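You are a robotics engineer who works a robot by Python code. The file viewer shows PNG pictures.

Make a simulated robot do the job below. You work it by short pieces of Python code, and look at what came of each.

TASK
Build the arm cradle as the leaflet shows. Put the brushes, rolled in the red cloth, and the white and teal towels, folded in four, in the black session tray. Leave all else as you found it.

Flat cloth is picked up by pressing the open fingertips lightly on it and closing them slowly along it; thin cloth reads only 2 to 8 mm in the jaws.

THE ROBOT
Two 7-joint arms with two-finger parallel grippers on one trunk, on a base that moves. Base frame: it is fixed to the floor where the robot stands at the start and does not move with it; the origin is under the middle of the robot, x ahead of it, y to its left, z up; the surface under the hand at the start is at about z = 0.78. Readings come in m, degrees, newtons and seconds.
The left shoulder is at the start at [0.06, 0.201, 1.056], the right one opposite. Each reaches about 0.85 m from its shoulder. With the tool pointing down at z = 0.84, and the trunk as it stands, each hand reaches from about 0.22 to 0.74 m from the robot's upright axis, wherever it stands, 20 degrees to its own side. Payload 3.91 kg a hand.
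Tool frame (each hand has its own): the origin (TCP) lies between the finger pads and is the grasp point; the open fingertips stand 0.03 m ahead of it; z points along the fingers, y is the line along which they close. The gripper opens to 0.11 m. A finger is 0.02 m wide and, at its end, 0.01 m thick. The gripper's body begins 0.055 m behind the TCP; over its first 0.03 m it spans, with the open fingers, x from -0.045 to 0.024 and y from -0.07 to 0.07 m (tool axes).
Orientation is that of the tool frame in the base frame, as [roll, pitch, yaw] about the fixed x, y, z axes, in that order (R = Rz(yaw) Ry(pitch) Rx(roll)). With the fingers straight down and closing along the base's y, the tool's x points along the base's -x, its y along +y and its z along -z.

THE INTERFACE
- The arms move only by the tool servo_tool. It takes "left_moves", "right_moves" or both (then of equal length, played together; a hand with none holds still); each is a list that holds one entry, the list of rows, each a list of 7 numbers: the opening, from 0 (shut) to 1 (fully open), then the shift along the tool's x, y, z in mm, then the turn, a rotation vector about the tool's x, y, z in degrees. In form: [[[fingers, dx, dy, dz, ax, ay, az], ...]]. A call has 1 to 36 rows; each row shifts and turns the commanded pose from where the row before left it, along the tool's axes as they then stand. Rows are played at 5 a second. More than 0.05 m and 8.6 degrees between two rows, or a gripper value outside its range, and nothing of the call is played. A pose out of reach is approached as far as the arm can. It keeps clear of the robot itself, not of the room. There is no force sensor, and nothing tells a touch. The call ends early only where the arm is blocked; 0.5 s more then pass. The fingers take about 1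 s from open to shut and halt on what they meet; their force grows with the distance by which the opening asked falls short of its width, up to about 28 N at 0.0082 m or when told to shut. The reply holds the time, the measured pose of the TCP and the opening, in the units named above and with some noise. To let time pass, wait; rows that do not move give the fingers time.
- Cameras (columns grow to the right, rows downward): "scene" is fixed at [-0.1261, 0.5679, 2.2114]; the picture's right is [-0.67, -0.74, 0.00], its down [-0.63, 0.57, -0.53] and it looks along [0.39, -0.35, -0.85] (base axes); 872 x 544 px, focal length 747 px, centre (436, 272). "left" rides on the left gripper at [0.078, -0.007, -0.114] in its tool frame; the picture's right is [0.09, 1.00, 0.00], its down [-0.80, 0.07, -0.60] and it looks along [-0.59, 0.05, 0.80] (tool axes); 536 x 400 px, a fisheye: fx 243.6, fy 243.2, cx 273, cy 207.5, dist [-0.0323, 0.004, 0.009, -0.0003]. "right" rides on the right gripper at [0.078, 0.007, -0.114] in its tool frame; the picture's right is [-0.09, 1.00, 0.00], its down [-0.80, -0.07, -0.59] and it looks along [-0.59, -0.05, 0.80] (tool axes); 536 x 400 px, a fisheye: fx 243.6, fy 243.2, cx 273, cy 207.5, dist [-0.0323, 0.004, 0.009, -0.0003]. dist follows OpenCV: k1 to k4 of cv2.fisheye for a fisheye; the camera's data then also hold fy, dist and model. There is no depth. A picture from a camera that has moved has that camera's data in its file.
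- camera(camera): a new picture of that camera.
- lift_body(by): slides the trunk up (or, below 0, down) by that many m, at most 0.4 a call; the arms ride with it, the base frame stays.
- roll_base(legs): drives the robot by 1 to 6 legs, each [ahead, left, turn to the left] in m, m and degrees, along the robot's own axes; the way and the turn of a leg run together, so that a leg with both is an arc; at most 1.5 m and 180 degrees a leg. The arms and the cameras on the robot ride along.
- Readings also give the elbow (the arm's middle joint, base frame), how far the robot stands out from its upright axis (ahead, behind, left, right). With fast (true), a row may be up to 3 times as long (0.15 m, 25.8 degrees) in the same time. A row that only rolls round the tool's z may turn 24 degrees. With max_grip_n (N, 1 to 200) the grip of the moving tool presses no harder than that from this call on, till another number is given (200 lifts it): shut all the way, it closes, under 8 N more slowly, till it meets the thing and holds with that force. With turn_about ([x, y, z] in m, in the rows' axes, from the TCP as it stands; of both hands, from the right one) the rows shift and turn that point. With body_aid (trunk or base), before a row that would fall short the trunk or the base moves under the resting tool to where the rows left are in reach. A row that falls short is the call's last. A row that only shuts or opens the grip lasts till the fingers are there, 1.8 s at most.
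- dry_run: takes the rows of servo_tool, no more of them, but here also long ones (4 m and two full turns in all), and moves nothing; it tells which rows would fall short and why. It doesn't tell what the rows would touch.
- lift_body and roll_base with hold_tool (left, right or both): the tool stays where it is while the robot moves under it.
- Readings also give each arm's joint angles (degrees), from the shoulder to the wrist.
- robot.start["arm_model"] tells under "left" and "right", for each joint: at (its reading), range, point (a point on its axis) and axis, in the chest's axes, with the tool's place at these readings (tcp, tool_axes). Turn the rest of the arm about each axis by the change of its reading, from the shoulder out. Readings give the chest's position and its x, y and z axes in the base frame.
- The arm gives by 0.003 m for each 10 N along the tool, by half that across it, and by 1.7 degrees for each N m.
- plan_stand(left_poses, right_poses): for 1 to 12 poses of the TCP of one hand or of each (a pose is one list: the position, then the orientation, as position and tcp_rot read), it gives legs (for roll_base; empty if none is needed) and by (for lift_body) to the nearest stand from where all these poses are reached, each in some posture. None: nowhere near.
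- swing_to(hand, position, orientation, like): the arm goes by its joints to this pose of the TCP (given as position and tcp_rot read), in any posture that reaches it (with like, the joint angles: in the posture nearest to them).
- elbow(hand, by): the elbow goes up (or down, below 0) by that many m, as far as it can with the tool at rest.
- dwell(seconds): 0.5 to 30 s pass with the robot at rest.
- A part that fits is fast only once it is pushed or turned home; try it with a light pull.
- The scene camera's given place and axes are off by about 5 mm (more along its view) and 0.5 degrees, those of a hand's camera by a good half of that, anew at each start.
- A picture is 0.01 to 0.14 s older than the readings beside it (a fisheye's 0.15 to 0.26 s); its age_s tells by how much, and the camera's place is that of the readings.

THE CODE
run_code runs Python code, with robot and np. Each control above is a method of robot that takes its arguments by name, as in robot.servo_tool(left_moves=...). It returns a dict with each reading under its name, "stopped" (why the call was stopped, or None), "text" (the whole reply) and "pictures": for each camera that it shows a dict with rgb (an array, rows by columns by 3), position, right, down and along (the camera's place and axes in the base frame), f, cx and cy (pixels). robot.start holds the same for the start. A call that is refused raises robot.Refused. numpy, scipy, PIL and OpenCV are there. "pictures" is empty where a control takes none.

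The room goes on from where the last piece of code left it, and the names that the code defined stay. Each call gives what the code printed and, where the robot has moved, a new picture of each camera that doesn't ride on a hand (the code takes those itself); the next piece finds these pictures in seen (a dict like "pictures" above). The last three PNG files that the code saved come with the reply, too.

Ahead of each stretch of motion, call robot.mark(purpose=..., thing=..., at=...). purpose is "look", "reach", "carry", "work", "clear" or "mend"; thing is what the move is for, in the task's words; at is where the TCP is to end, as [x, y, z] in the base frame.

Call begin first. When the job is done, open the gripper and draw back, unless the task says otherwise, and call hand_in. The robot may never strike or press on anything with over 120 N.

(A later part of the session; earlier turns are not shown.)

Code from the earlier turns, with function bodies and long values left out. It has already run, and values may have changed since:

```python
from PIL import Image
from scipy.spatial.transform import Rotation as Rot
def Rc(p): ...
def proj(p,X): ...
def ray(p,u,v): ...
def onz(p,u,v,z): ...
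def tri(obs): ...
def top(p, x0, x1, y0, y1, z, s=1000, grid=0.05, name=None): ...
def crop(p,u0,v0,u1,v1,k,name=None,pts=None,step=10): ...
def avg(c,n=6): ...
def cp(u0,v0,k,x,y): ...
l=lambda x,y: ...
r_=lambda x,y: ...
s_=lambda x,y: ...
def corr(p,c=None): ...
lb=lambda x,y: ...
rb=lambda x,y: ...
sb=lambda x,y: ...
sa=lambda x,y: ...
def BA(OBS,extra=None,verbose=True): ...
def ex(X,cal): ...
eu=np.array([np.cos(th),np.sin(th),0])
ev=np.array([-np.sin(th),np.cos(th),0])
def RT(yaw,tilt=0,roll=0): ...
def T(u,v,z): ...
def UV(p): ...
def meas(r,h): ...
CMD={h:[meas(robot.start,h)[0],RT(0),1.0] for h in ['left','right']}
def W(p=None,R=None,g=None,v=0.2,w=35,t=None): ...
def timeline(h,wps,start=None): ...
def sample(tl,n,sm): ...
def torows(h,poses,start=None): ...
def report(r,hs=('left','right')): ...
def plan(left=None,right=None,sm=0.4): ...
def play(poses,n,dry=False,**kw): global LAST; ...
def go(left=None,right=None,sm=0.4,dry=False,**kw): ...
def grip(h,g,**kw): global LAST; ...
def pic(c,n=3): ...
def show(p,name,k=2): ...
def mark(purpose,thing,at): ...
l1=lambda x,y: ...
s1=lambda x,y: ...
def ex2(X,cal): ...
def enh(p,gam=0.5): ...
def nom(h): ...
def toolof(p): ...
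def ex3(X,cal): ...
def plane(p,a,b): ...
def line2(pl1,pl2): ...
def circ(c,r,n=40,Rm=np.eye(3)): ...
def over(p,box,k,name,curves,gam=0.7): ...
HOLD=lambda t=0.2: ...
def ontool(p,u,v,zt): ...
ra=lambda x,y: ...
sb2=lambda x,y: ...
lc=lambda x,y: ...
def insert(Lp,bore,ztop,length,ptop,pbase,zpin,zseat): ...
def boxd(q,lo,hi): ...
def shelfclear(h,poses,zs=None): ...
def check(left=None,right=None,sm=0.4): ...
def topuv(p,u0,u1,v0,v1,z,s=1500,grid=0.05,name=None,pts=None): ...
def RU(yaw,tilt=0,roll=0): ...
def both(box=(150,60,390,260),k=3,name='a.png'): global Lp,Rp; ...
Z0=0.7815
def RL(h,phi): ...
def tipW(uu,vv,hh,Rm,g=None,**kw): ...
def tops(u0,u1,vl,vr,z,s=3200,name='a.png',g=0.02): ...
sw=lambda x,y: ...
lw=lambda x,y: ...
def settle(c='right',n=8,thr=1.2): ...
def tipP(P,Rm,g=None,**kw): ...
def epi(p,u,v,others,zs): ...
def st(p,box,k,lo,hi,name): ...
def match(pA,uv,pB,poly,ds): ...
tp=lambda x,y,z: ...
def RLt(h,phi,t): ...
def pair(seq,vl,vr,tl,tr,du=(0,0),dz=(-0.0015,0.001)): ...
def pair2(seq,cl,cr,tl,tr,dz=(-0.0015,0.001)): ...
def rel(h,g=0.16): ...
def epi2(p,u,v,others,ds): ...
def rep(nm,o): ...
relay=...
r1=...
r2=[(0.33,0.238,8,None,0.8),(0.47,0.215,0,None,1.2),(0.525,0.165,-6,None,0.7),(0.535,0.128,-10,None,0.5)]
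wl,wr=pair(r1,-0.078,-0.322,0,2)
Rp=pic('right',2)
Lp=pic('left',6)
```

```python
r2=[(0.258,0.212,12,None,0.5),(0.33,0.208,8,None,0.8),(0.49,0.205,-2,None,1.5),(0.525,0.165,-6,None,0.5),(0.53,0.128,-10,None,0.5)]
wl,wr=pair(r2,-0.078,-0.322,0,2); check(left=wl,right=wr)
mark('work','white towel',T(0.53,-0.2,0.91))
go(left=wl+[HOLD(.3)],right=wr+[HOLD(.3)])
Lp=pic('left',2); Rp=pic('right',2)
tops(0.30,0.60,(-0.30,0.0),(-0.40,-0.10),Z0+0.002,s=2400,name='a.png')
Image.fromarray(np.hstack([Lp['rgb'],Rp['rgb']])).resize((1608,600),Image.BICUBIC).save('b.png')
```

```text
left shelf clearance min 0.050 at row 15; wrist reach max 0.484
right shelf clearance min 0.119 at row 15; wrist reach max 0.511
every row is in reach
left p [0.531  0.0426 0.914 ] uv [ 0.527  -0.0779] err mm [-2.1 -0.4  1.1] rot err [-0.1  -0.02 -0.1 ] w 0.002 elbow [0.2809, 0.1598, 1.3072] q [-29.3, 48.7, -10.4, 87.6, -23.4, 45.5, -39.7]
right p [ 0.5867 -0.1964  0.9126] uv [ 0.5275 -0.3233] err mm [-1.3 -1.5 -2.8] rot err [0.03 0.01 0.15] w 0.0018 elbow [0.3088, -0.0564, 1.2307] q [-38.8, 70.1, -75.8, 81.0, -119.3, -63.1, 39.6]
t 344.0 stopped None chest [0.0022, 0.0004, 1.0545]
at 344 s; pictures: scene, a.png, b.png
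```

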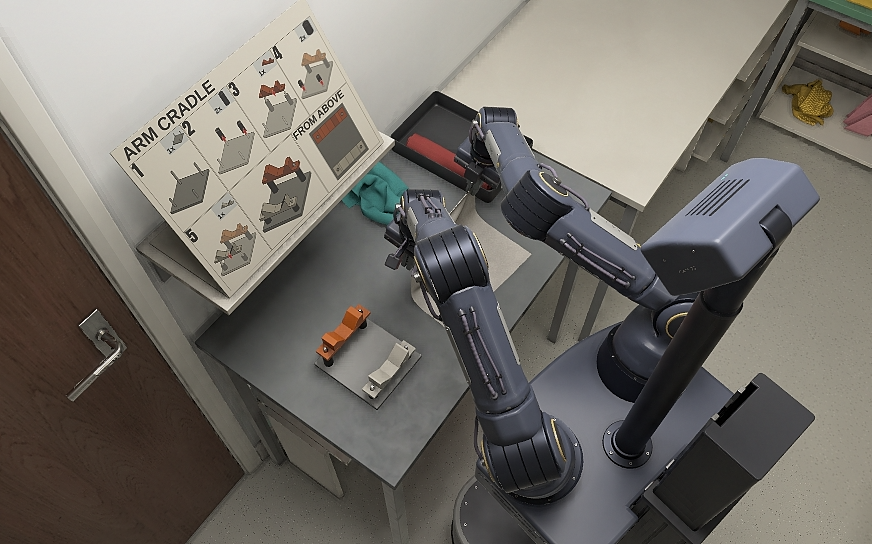

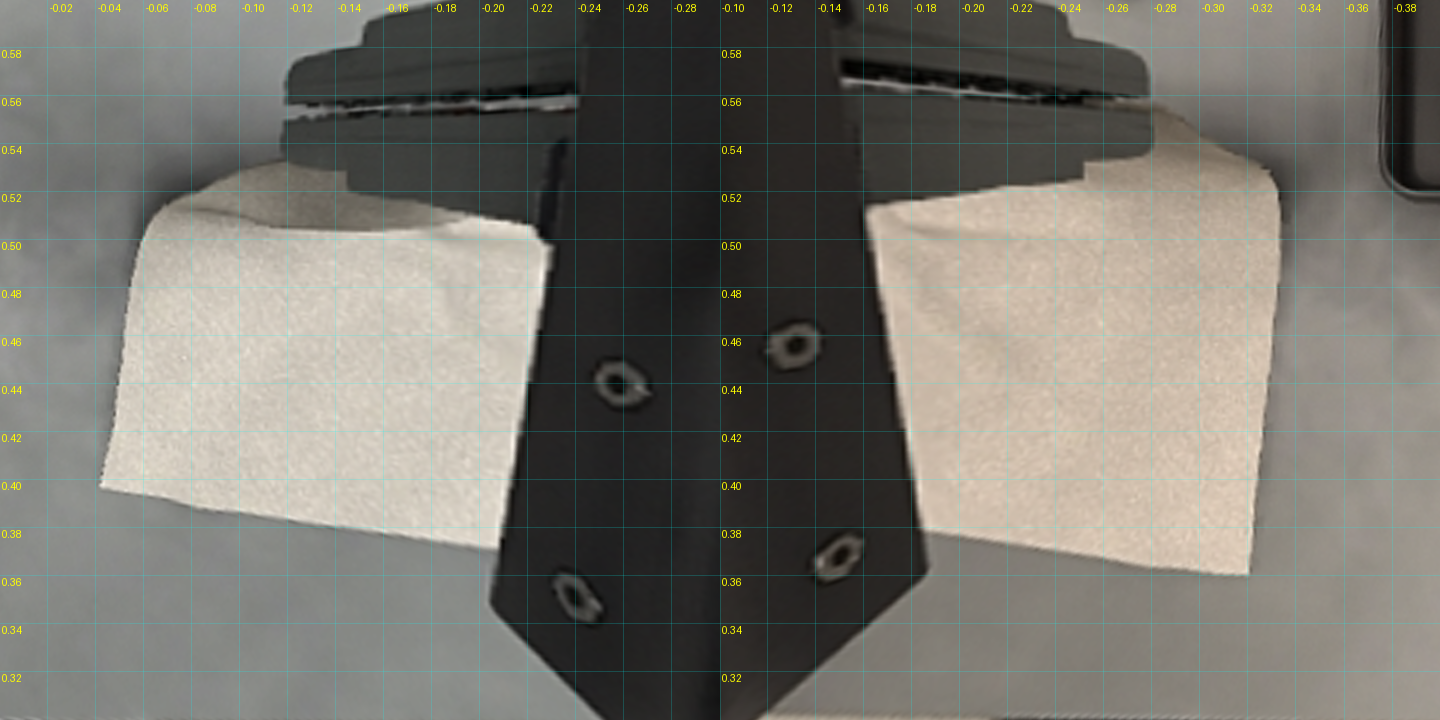

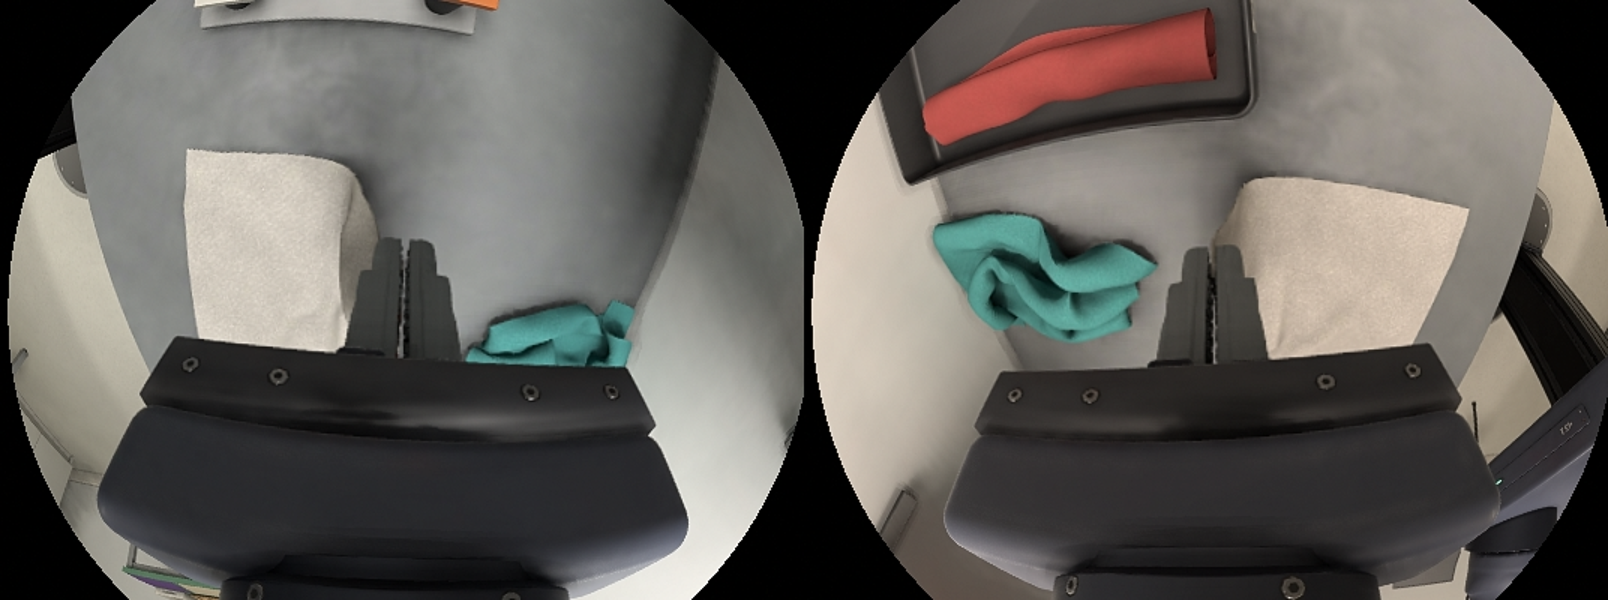

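```python
back=[(0.105,0.130,-16,None,0.6),(0.056,0.100,-26,None,0.6),(0.025,0.058,-33,None,0.6),(0.013,0.028,-36,None,0.6)]
cl=(0.398,-0.067);cr=(0.361,-0.311)
wl,wr=pair2(back,cl,cr,0,2)
check(left=wl,right=wr)
mark('work','white towel first fold',T(0.39,-0.19,0.81))
go(left=wl+[HOLD(.3)],right=wr+[HOLD(.3)])
S=pic('scene',3); topuv(S,0.30,0.60,-0.40,0.0,Z0+0.002,2400,0.02,'s.png')
Lp=pic('left',2); Rp=pic('right',2)
tops(0.30,0.60,(-0.30,0.0),(-0.40,-0.10),Z0+0.002,s=2400,name='a.png')
both((170,90,370,250),4,'b.png')
```

```text
left shelf clearance min 0.084 at row 0; wrist reach max 0.468
right shelf clearance min 0.138 at row 0; wrist reach max 0.491
every row is in reach
left p [0.4104 0.0243 0.8146] uv [ 0.4053 -0.0686] err mm [-2.3 -2.2  2.6] rot err [-0.16  0.27 -0.2 ] w 0.002 elbow [0.2384, 0.0294, 1.2863] q [-53.3, 61.9, -19.4, 121.7, -111.0, 28.3, 73.1]
right p [ 0.4286 -0.2199  0.813 ] uv [ 0.3681 -0.3107] err mm [-3.  -0.2 -1.5] rot err [-0.29  0.25 -0.27] w 0.0018 elbow [0.3166, -0.0775, 1.2403] q [-34.7, 67.2, -61.1, 131.4, -45.9, -54.7, -46.9]
t 347.9 stopped None chest [0.0013, -0.0005, 1.0567]
at 348 s; pictures: scene, s.png, a.png, b.png
```

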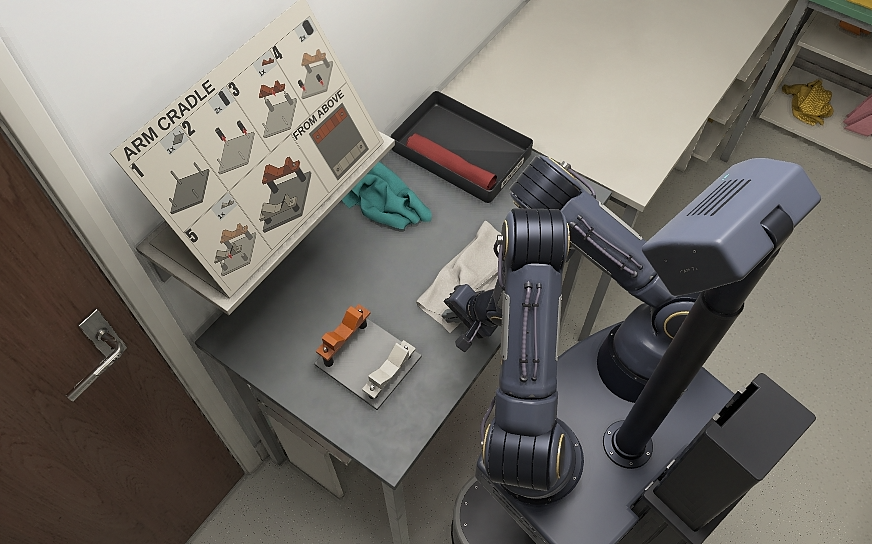

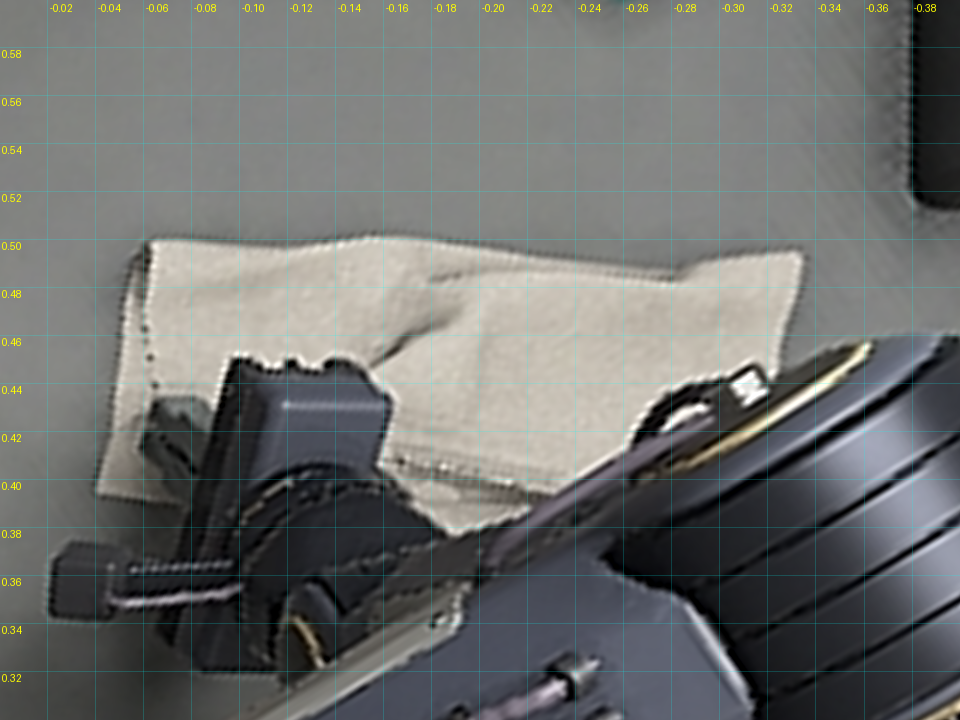

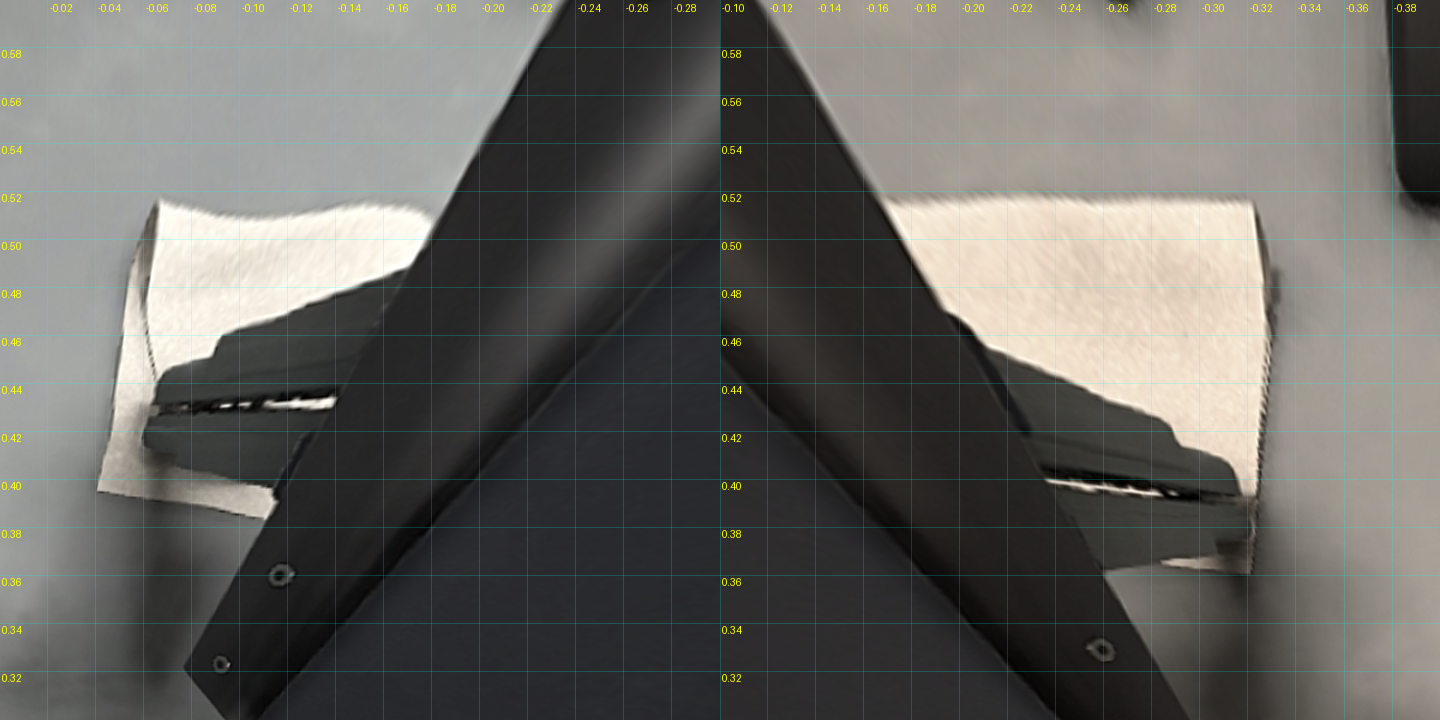

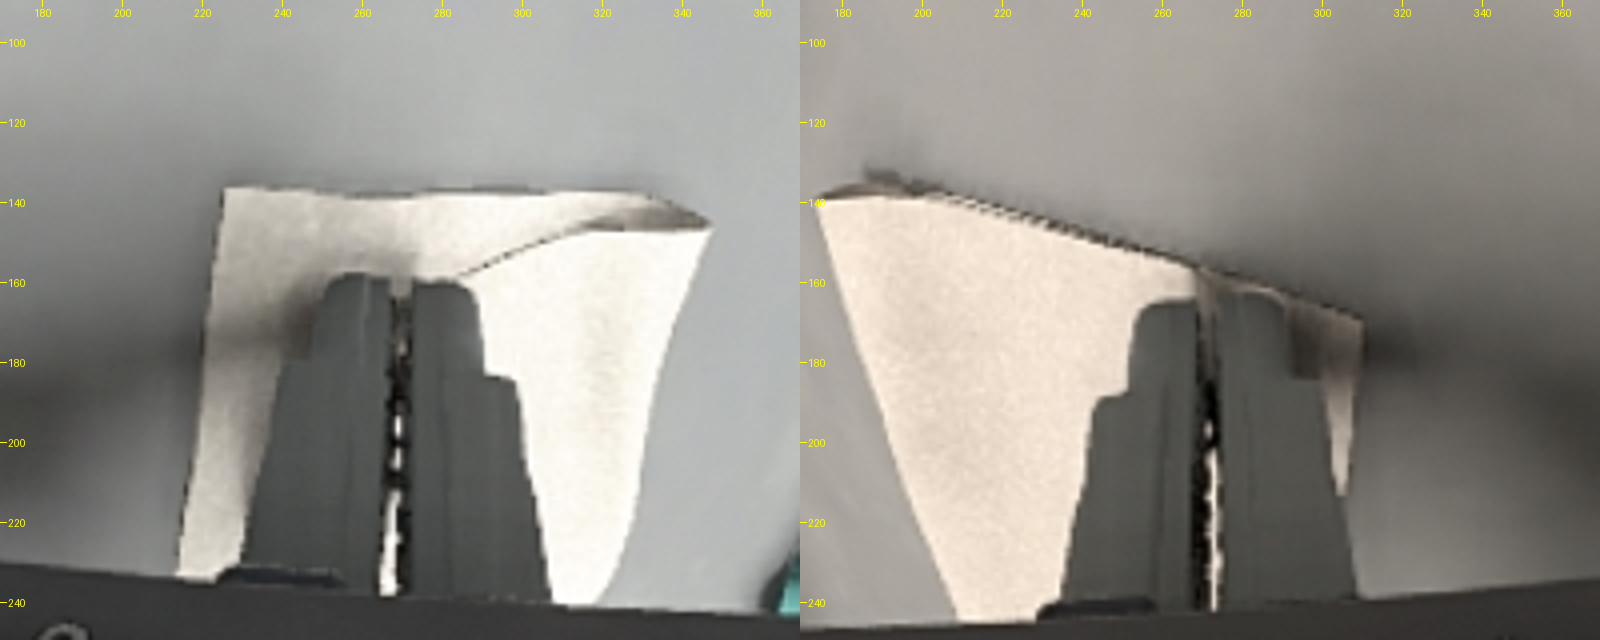

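```python
wl=[tipP(T(0.44,-0.075,0.90),RLt('left',-10,5),t=1.2),tipP(T(0.43,-0.12,0.98),RU(-90,40),t=1.3),tipP(T(0.42,-0.185,0.995),RU(-90,75),t=1.3),
    tipP(T(0.42,-0.185,0.995),RU(-90,75),0.3,t=0.4),HOLD(.4),tipP(T(0.42,-0.105,1.005),RU(-90,78),t=0.9),HOLD(.3)]
for tl in (-35,-25,-15):
    wr=[tipP(T(0.41,-0.31,0.92),RLt('right',-10,0),t=1.2),tipP(T(0.42,-0.30,1.10),RU(90,tl/2),t=1.3),tipP(T(0.42,-0.29,1.205),RU(90,tl),t=1.3),HOLD(.3)]
    print(tl);check(left=wl,right=wr)
```

```text
-35
left shelf clearance min 0.110 at row 13; wrist reach max 0.383
right shelf clearance min 0.119 at row 20; wrist reach max 0.533
every row is in reach
-25
left shelf clearance min 0.110 at row 13; wrist reach max 0.383
right shelf clearance min 0.121 at row 20; wrist reach max 0.544
every row is in reach
-15
left shelf clearance min 0.110 at row 13; wrist reach max 0.383
right shelf clearance min 0.127 at row 20; wrist reach max 0.554
every row is in reach
at 348 s; pictures: scene
```

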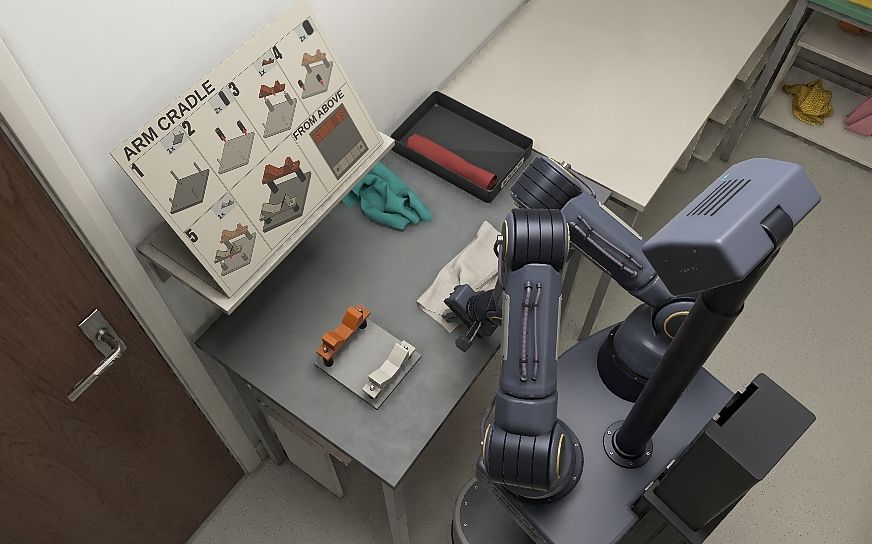

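```python
tl=-35
wr=[tipP(T(0.41,-0.31,0.92),RLt('right',-10,0),t=1.2),tipP(T(0.42,-0.30,1.10),RU(90,tl/2),t=1.3),tipP(T(0.42,-0.29,1.205),RU(90,tl),t=1.3),HOLD(.3)]
mark('mend','white towel',T(0.42,-0.27,1.23))
go(left=wl,right=wr)
settle()
Lp=pic('left',3); Rp=pic('right',3);S=pic('scene',3)
crop(enh(S,.8),440,110,600,290,6,'s.png',step=10)
show(Lp,'l.png'); show(Rp,'r.png')
```

```text
left p [0.4259 0.0195 1.0133] uv [ 0.4194 -0.0768] err mm [-0.4 -1.3  2.1] rot err [-0.09 -0.04 -0.2 ] w 0.0331 elbow [0.2341, 0.4857, 1.1043] q [55.1, 65.0, 73.4, 121.4, -9.6, 15.0, -78.8]
right p [ 0.4699 -0.1718  1.2298] uv [ 0.4192 -0.2731] err mm [-0.7 -0.5  0.2] rot err [-0.1  -0.02 -0.1 ] w 0.0018 elbow [0.176, 0.0358, 1.2672] q [-68.9, 70.1, -116.0, 70.5, -153.0, -93.5, 49.9]
t 355.3 stopped None chest [0.0015, 0.002, 1.0543]
settle 6 0
at 362 s; pictures: scene, s.png, l.png, r.png
```

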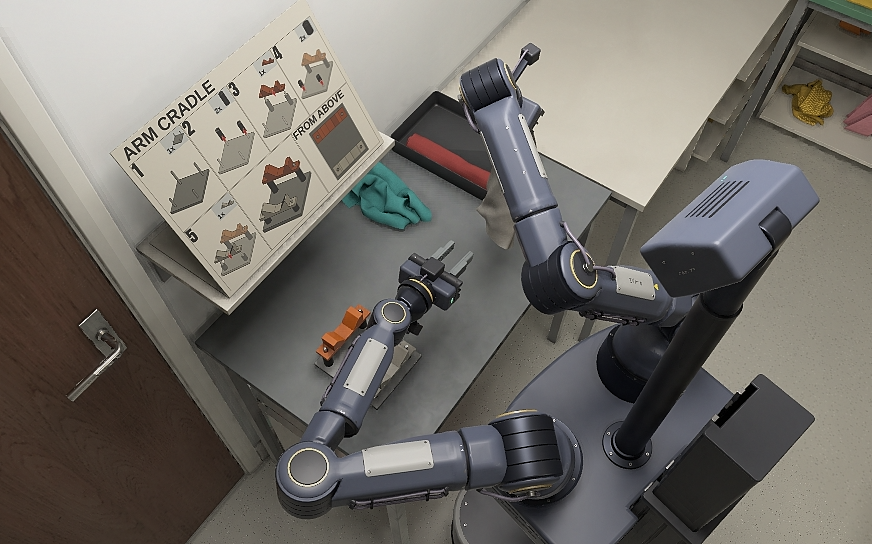

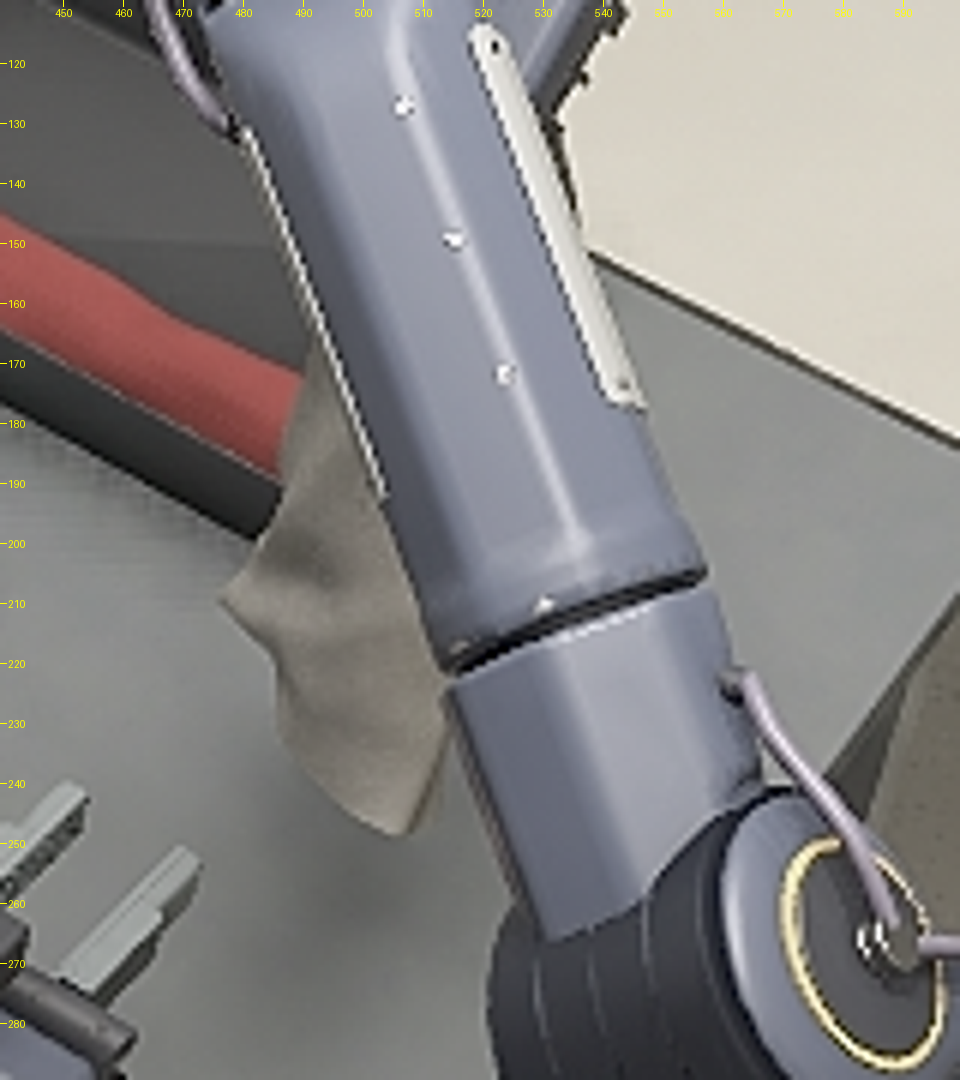

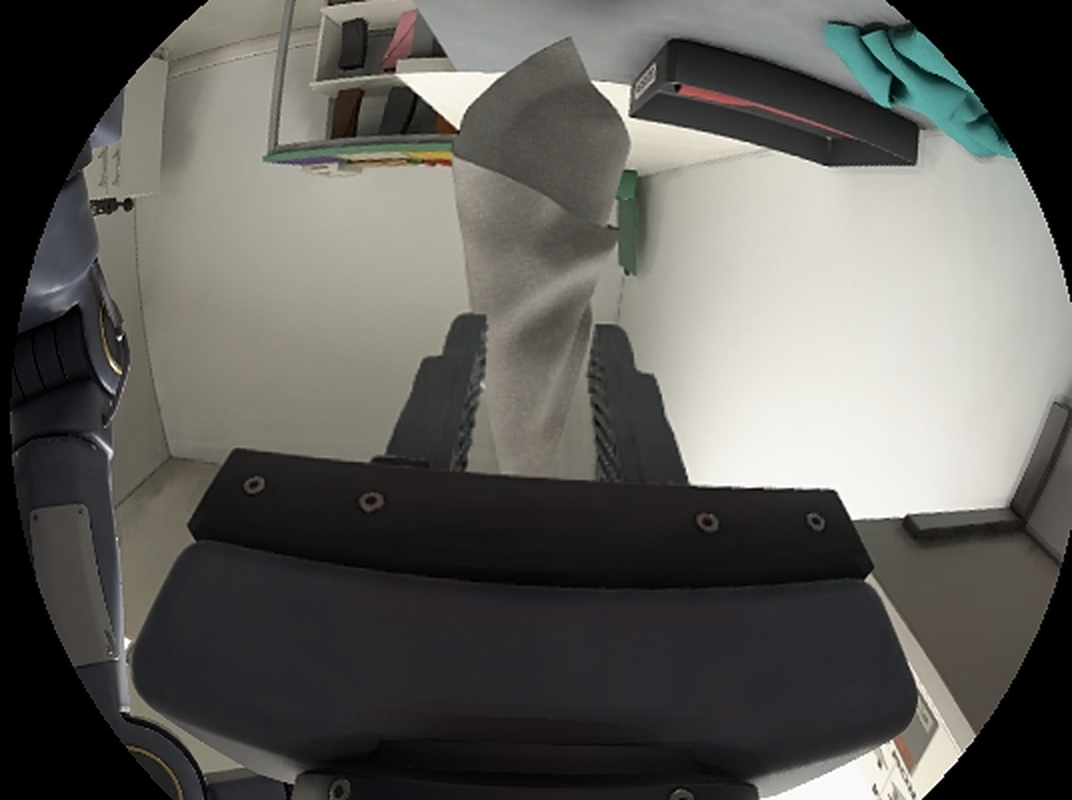

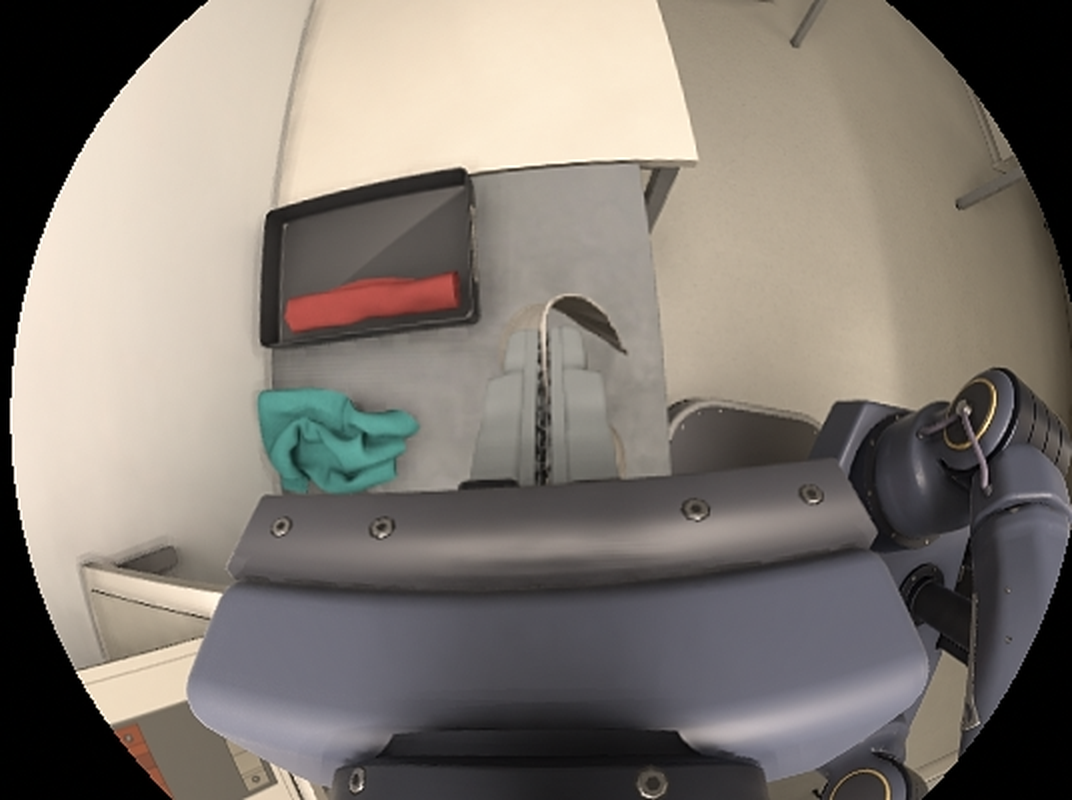

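```python
S14=corr(S);L14=corr(Lp);R14=corr(Rp)
Bt=CMD['right'][0]+CMD['right'][1][:,2]*0.03
L6=pic('left',6);S6=pic('scene',6)
st(L6,(220,60,330,240),6,60,190,'l.png'); st(S6,(465,160,520,255),11,50,180,'s.png')
RA=CMD['left'][1];GA=CMD['left'][0]
Dq=rep('D',[(L14,310,114),(S14,476,209.5)])
e2S=[(476,209.5),(485,219),(486,230),(495,242),(507,249)]
e1S=[(476,209.5),(485,196),(488,180),(493,167)]
for uv in [(300,114),(285,104),(260,90),(228,78)]:
    dd,q,x=match(L14,uv,S14,e2S,np.arange(0.18,0.4,0.001)); print('e2',uv,round(dd,1),np.round(UV(q),3),np.round(x,1),round(np.linalg.norm(q-Bt),3))
for uv in [(308,124),(302,135),(297,150),(294,175),(285,205)]:
    dd,q,x=match(L14,uv,S14,e1S,np.arange(0.18,0.4,0.001)); print('e1',uv,round(dd,1),np.round(UV(q),3),np.round(x,1),round(np.linalg.norm(q-Bt),3))
```

```text
D [ 0.4609 -0.2269  0.9693] [[-0.7, -0.3], [-0.4, -0.2]] 0.247 tool [  9.5  40.9 156.6]
e2 (300, 114) 0.0 [ 0.45  -0.223  0.971] [479.  212.7] 0.246
e2 (285, 104) 0.1 [ 0.432 -0.219  0.961] [485.1 220.5] 0.254
e2 (260, 90) 0.0 [ 0.405 -0.2    0.949] [490.8 236.4] 0.272
e2 (228, 78) 0.0 [ 0.372 -0.2    0.937] [503.9 247.2] 0.286
e1 (308, 124) 0.0 [ 0.47  -0.283  0.985] [487.1 185.1] 0.225
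e1 (302, 135) 0.0 [ 0.461 -0.265  0.999] [486.4 188.6] 0.211
e1 (297, 150) 0.0 [ 0.455 -0.254  1.018] [486.6 187.3] 0.193
e1 (294, 175) 0.3 [ 0.458 -0.276  1.058] [492.7 167. ] 0.152
e1 (285, 205) 1.8 [ 0.447 -0.251  1.094] [491.4 166. ] 0.121
at 362 s; pictures: l.png, s.png
```

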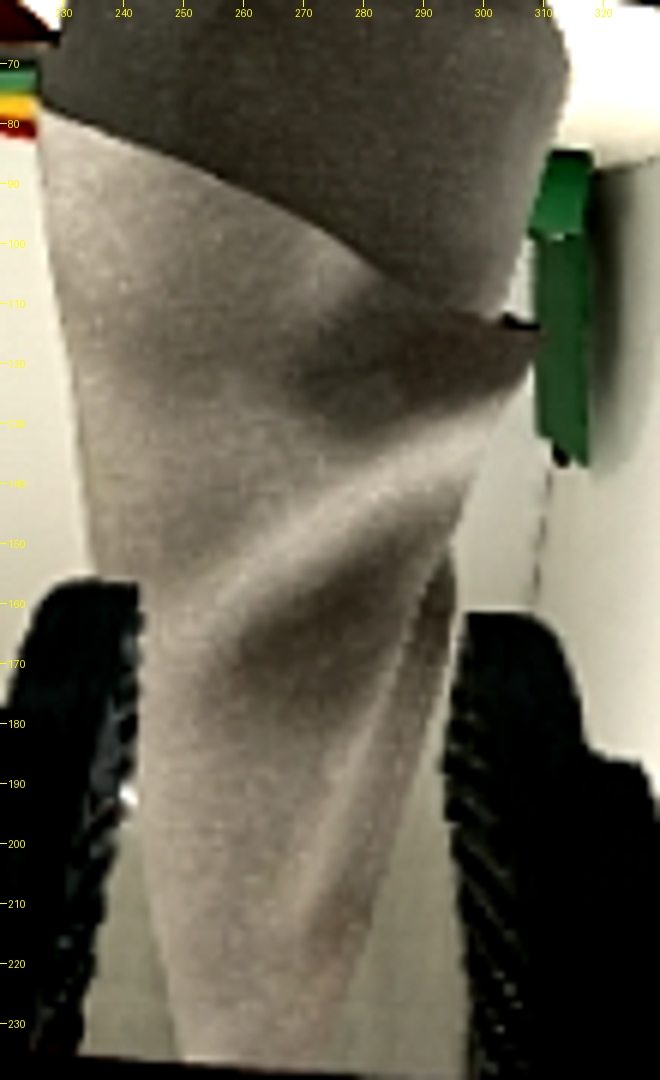

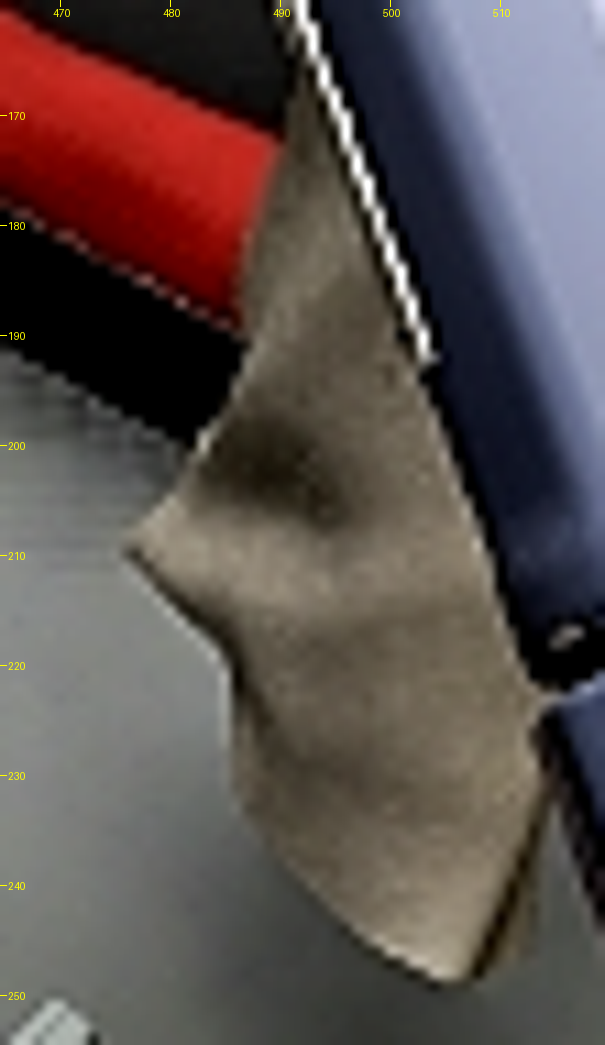

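```python
rot=100
B2=T(0.47,-0.26,1.205)
Q=B2+Rot.from_euler('z',rot,degrees=True).apply(Dq-Bt);print(UV(Q))
RA=RLt('left',25,76)
GA=Q-RA@np.array([0.011,0,0.005])
wr=[tipP(B2,RU(90+rot,-35),t=3.2),HOLD(.3)]
wl=[HOLD(1.2),W(GA-RA[:,2]*0.085,RA,0.3,t=2.0),HOLD(.3)]
check(left=wl,right=wr)
mark('mend','white towel second corner',GA)
go(left=wl,right=wr)
settle()
Lp=pic('left',3); Rp=pic('right',3);S=pic('scene',3)
crop(corr(enh(S,.8)),440,150,560,290,7,'s.png',step=10,pts=[Q])
crop(corr(enh(Lp,.7)),180,20,350,250,4,'l.png',step=10,pts=[Q]); show(Rp,'r.png')
```

```text
[ 0.4008 -0.2307  0.9693]
left shelf clearance min 0.125 at row 9; wrist reach max 0.356
right shelf clearance min 0.121 at row 0; wrist reach max 0.533
every row is in reach
left p [ 0.4365 -0.0507  1.0012] uv [ 0.4139 -0.1476] err mm [-0.2 -1.6  2.5] rot err [ 0.03 -0.04  0.21] w 0.0331 elbow [0.3007, 0.4311, 1.114] q [39.3, 67.0, 65.2, 114.2, 1.3, 13.3, -63.4]
right p [ 0.5    -0.1561  1.2281] uv [ 0.4521 -0.2646] err mm [-0.6 -1.8 -1.5] rot err [-0.27  0.21 -0.01] w 0.0018 elbow [0.0898, -0.12, 1.3833] q [-81.4, 34.2, -98.0, 86.3, -142.8, -65.5, -42.4]
t 365.7 stopped None chest [0.0031, -0.0, 1.0569]
settle 1 0
at 367 s; pictures: scene, s.png, l.png, r.png
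```

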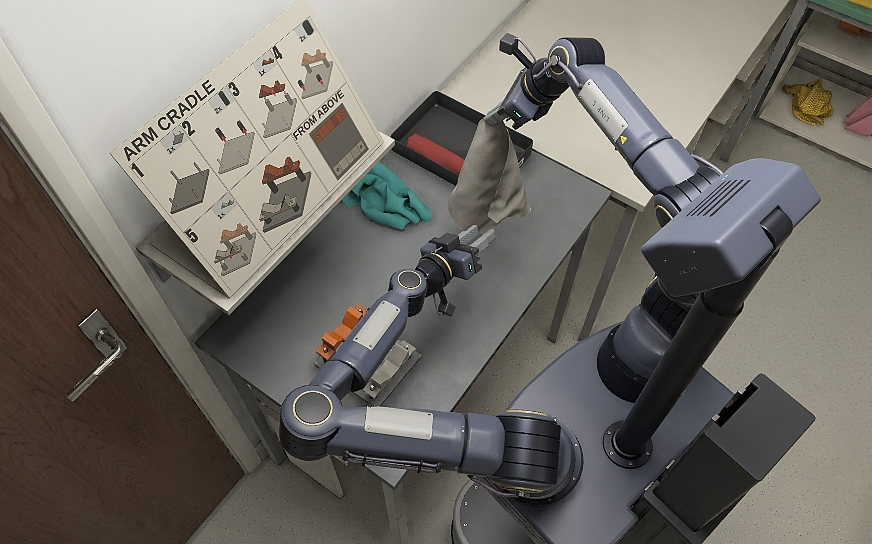

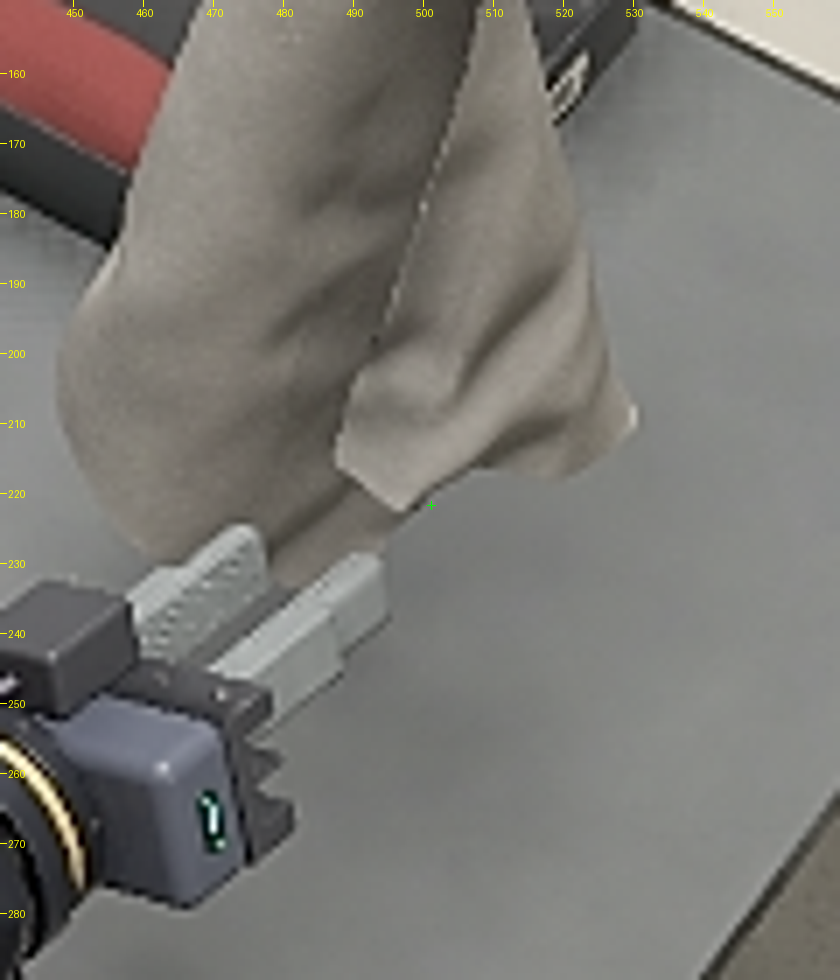

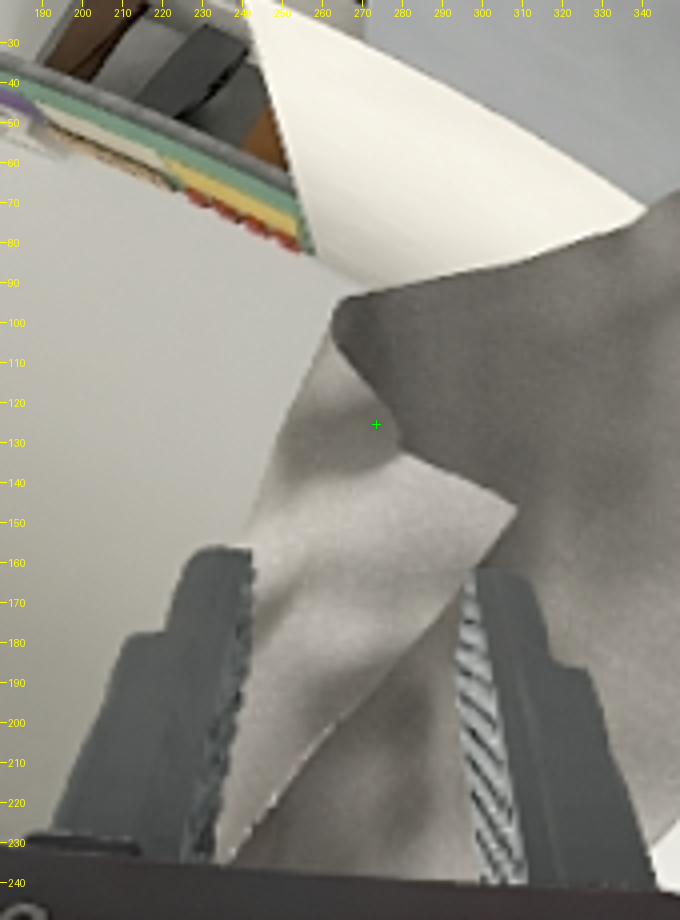

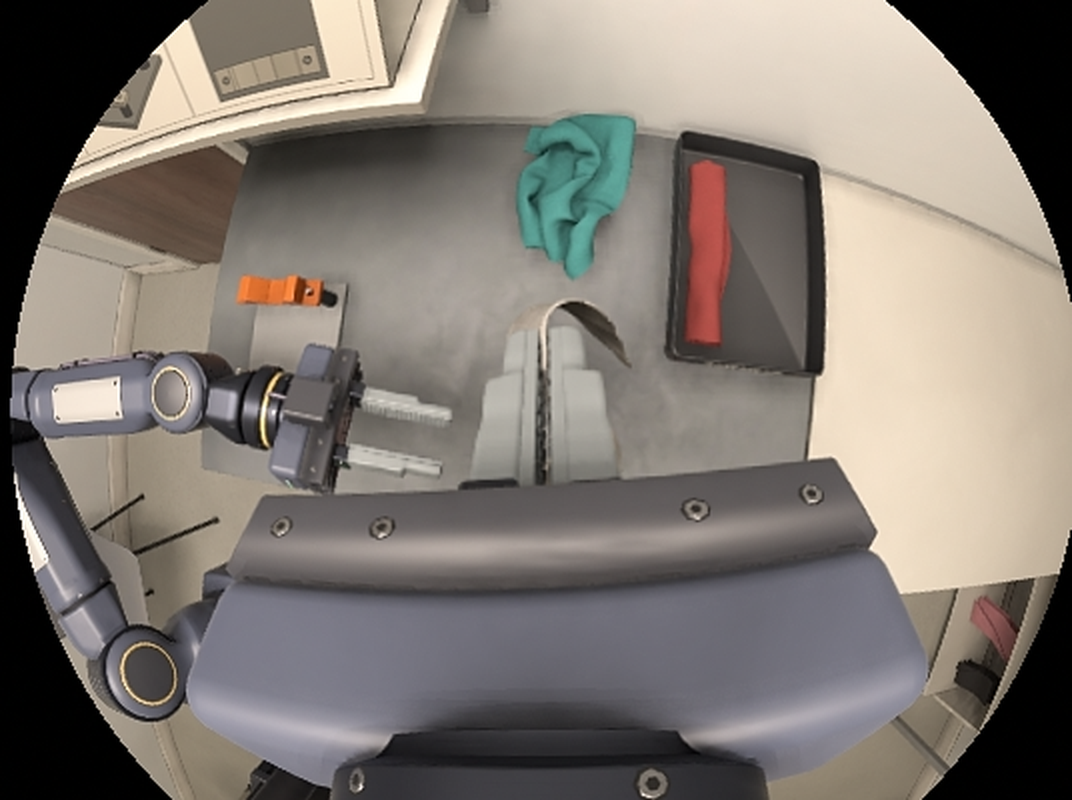

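```python
S15=corr(S);L15=corr(Lp)
Bt=CMD['right'][0]+CMD['right'][1][:,2]*0.03
Dq=rep('D',[(L15,309,147),(S15,487.5,215.5)])
K2=rep('kink e2',[(L15,279.5,132),(S15,497,222.3)])
K3=rep('e2 far',[(L15,262.5,102),(S15,530,210)])
e1S=[(487.5,215.5),(490,203),(495,194),(500,179),(506,160)]
for uv in [(298,162),(285,178),(270,194),(255,210),(240,229)]:
    dd,q,x=match(L15,uv,S15,e1S,np.arange(0.15,0.4,0.001)); print('e1',uv,round(dd,1),np.round(UV(q),3),np.round(x,1),round(np.linalg.norm(q-Bt),3))
e2S=[(487.5,215.5),(497,222.3),(507,217),(520,218),(530,210)]
for uv in [(295,140),(276,122),(268,112)]:
    dd,q,x=match(L15,uv,S15,e2S,np.arange(0.15,0.4,0.001)); print('e2',uv,round(dd,1),np.round(UV(q),3),np.round(x,1),round(np.linalg.norm(q-Bt),3))
```

```text
D [ 0.4341 -0.2274  0.9695] [[-1.7, -1.5], [-0.9, -0.4]] 0.24 tool [-2.  30.1 -1.7]
kink e2 [ 0.4067 -0.2232  0.9712] [[-0.4, -0.4], [-0.2, -0.1]] 0.245 tool [ 8.8  4.7 -3.3]
e2 far [ 0.3762 -0.3025  0.9529] [[-2.2, -2.2], [-1.3, -1.1]] 0.272 tool [ 18.1 -15.3  80.8]
e1 (298, 162) 0.0 [ 0.439 -0.246  0.988] [490.2 202.7] 0.219
e1 (285, 178) 0.0 [ 0.445 -0.291  1.018] [500.3 178. ] 0.192
e1 (270, 194) 0.0 [ 0.436 -0.271  1.037] [499.6 180.2] 0.172
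e1 (255, 210) 0.0 [ 0.428 -0.253  1.054] [498.8 182.6] 0.156
e1 (240, 229) 0.0 [ 0.424 -0.252  1.082] [501.3 174.9] 0.132
e2 (295, 140) 0.2 [ 0.422 -0.226  0.971] [491.1 217.9] 0.242
e2 (276, 122) 0.0 [ 0.401 -0.242  0.966] [503.7 218.7] 0.249
e2 (268, 112) 0.1 [ 0.391 -0.258  0.961] [511.9 217.5] 0.256
at 367 s; pictures: none, as the robot has not moved
```

```python
R0=RU(-108,85)
for a in (50,-50):
    Rr=R0@Rot.from_euler('z',a,degrees=True).as_matrix()
    if Rr[2,1]<0: RA=Rr
uvz=lambda d: np.round([d@eu,d@ev,d[2]],2)
print([uvz(RA[:,i]) for i in range(3)])
Dp=T(0.431,-0.2197,0.984)
GA=Dp-RA@np.array([0.001,-0.004,0.003])
for nm,q in dict(D=Dq,K2=K2,K1=T(0.438,-0.246,0.988),K3=K3,a=T(0.401,-0.242,0.966),b=T(0.436,-0.26,1.02)).items(): print(nm,np.round(RA.T@(q-GA)*1000))
wl=[W(GA-RA[:,2]*0.055,RA,0.38,t=1.1),W(GA,RA,v=0.07),HOLD(.3)]
check(left=wl)
go(left=wl,sm=0.3)
Lp=pic('left',3); Rp=pic('right',3);S=pic('scene',3)
crop(corr(enh(S,.8)),440,170,550,270,8,'s.png',step=10,pts=[Dq])
crop(corr(enh(Lp,.7)),190,80,350,245,5,'l.png',step=10,pts=[Dq,K2])
```

```text
[array([-0.71,  0.29, -0.64]), array([ 0.63, -0.14, -0.76]), array([-0.31, -0.95, -0.09])]
D [ 6. 10. 11.]
K2 [25. -9. 15.]
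K1 [-14.   1.  25.]
K3 [ 36.  -4. 101.]
a [27. -6. 35.]
b [-37. -23.  37.]
left shelf clearance min 0.108 at row 6; wrist reach max 0.449
every row is in reach
left p [ 0.474  -0.1151  0.9837] uv [ 0.436  -0.2188] err mm [ 1.  -0.9  1.9] rot err [-0.15  0.14  0.24] w 0.0409 elbow [0.3574, 0.3672, 1.0626] q [27.2, 79.7, 61.3, 93.6, 9.3, 30.4, -53.4]
t 370.2 stopped None chest [0.0033, -0.0002, 1.0569]
at 371 s; pictures: scene, s.png, l.png
```

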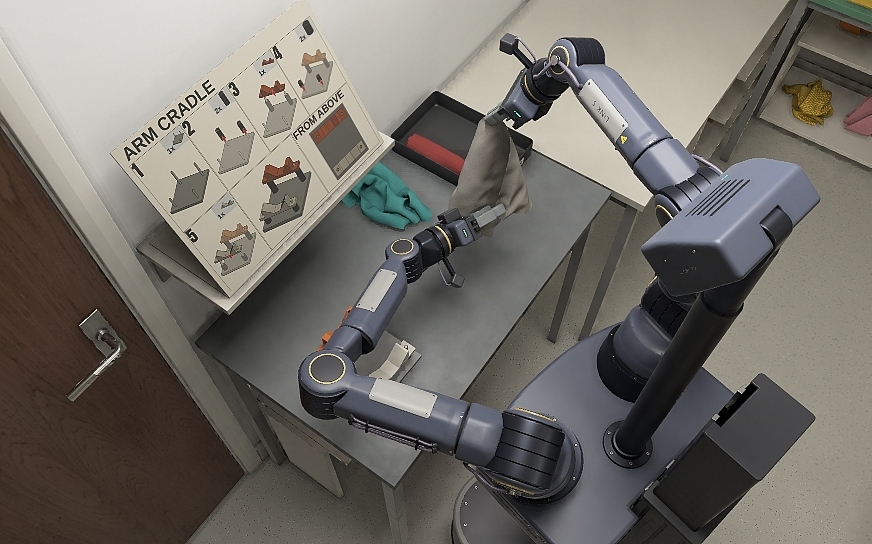

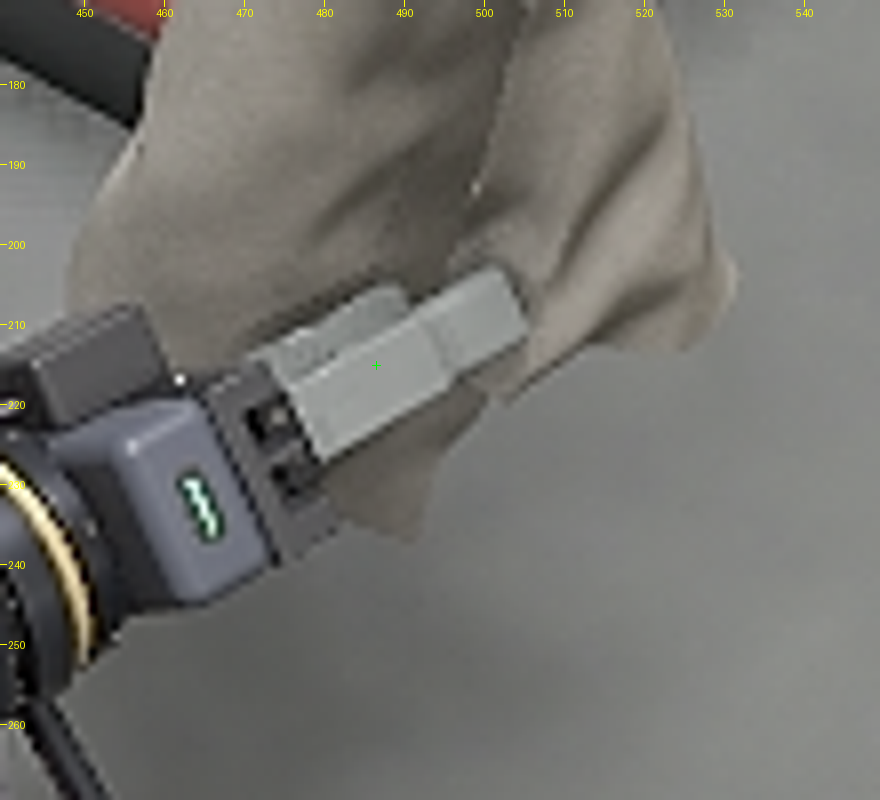

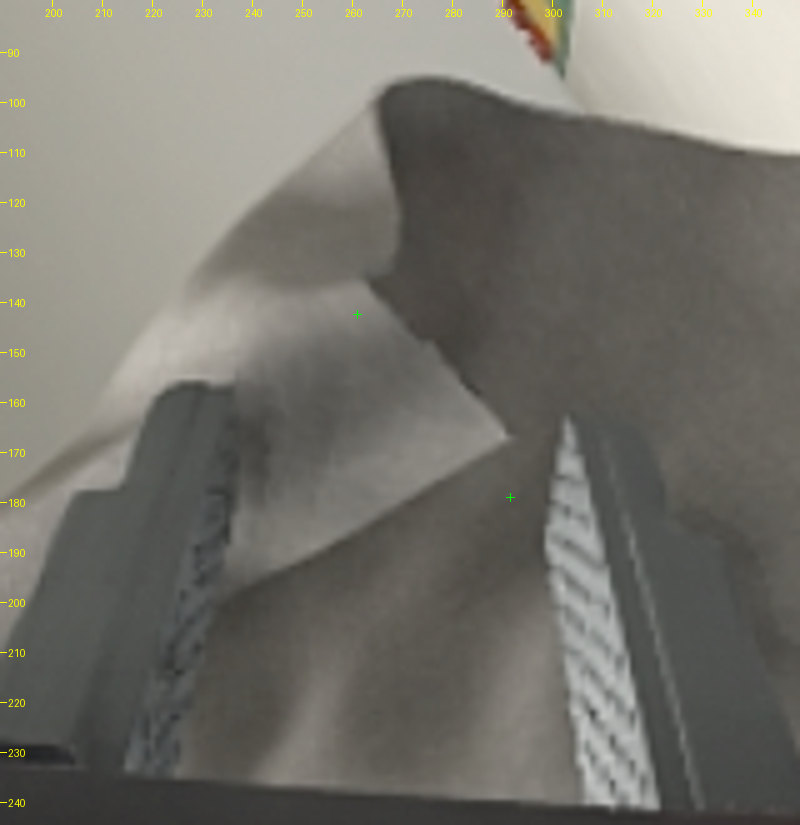

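```python
G2=GA+RA@np.array([0.003,-0.008,0.008])
go(left=[W(G2,RA,0.13,t=1.0),HOLD(.4)],sm=0.3)
Lp=pic('left',3); S=pic('scene',3)
crop(corr(enh(S,.8)),440,170,550,270,8,'s.png',step=10)
crop(corr(enh(Lp,.7)),190,80,350,245,5,'l.png',step=10)
```

```text
left p [ 0.4646 -0.1239  0.9883] uv [ 0.4248 -0.2252] err mm [-0.2 -2.   3. ] rot err [-0.05  0.23  0.11] w 0.0143 elbow [0.3584, 0.3622, 1.0658] q [26.3, 79.4, 61.5, 95.0, 9.6, 28.4, -53.0]
t 373.6 stopped None chest [0.0033, -0.0003, 1.0569]
at 374 s; pictures: scene, s.png, l.png
```

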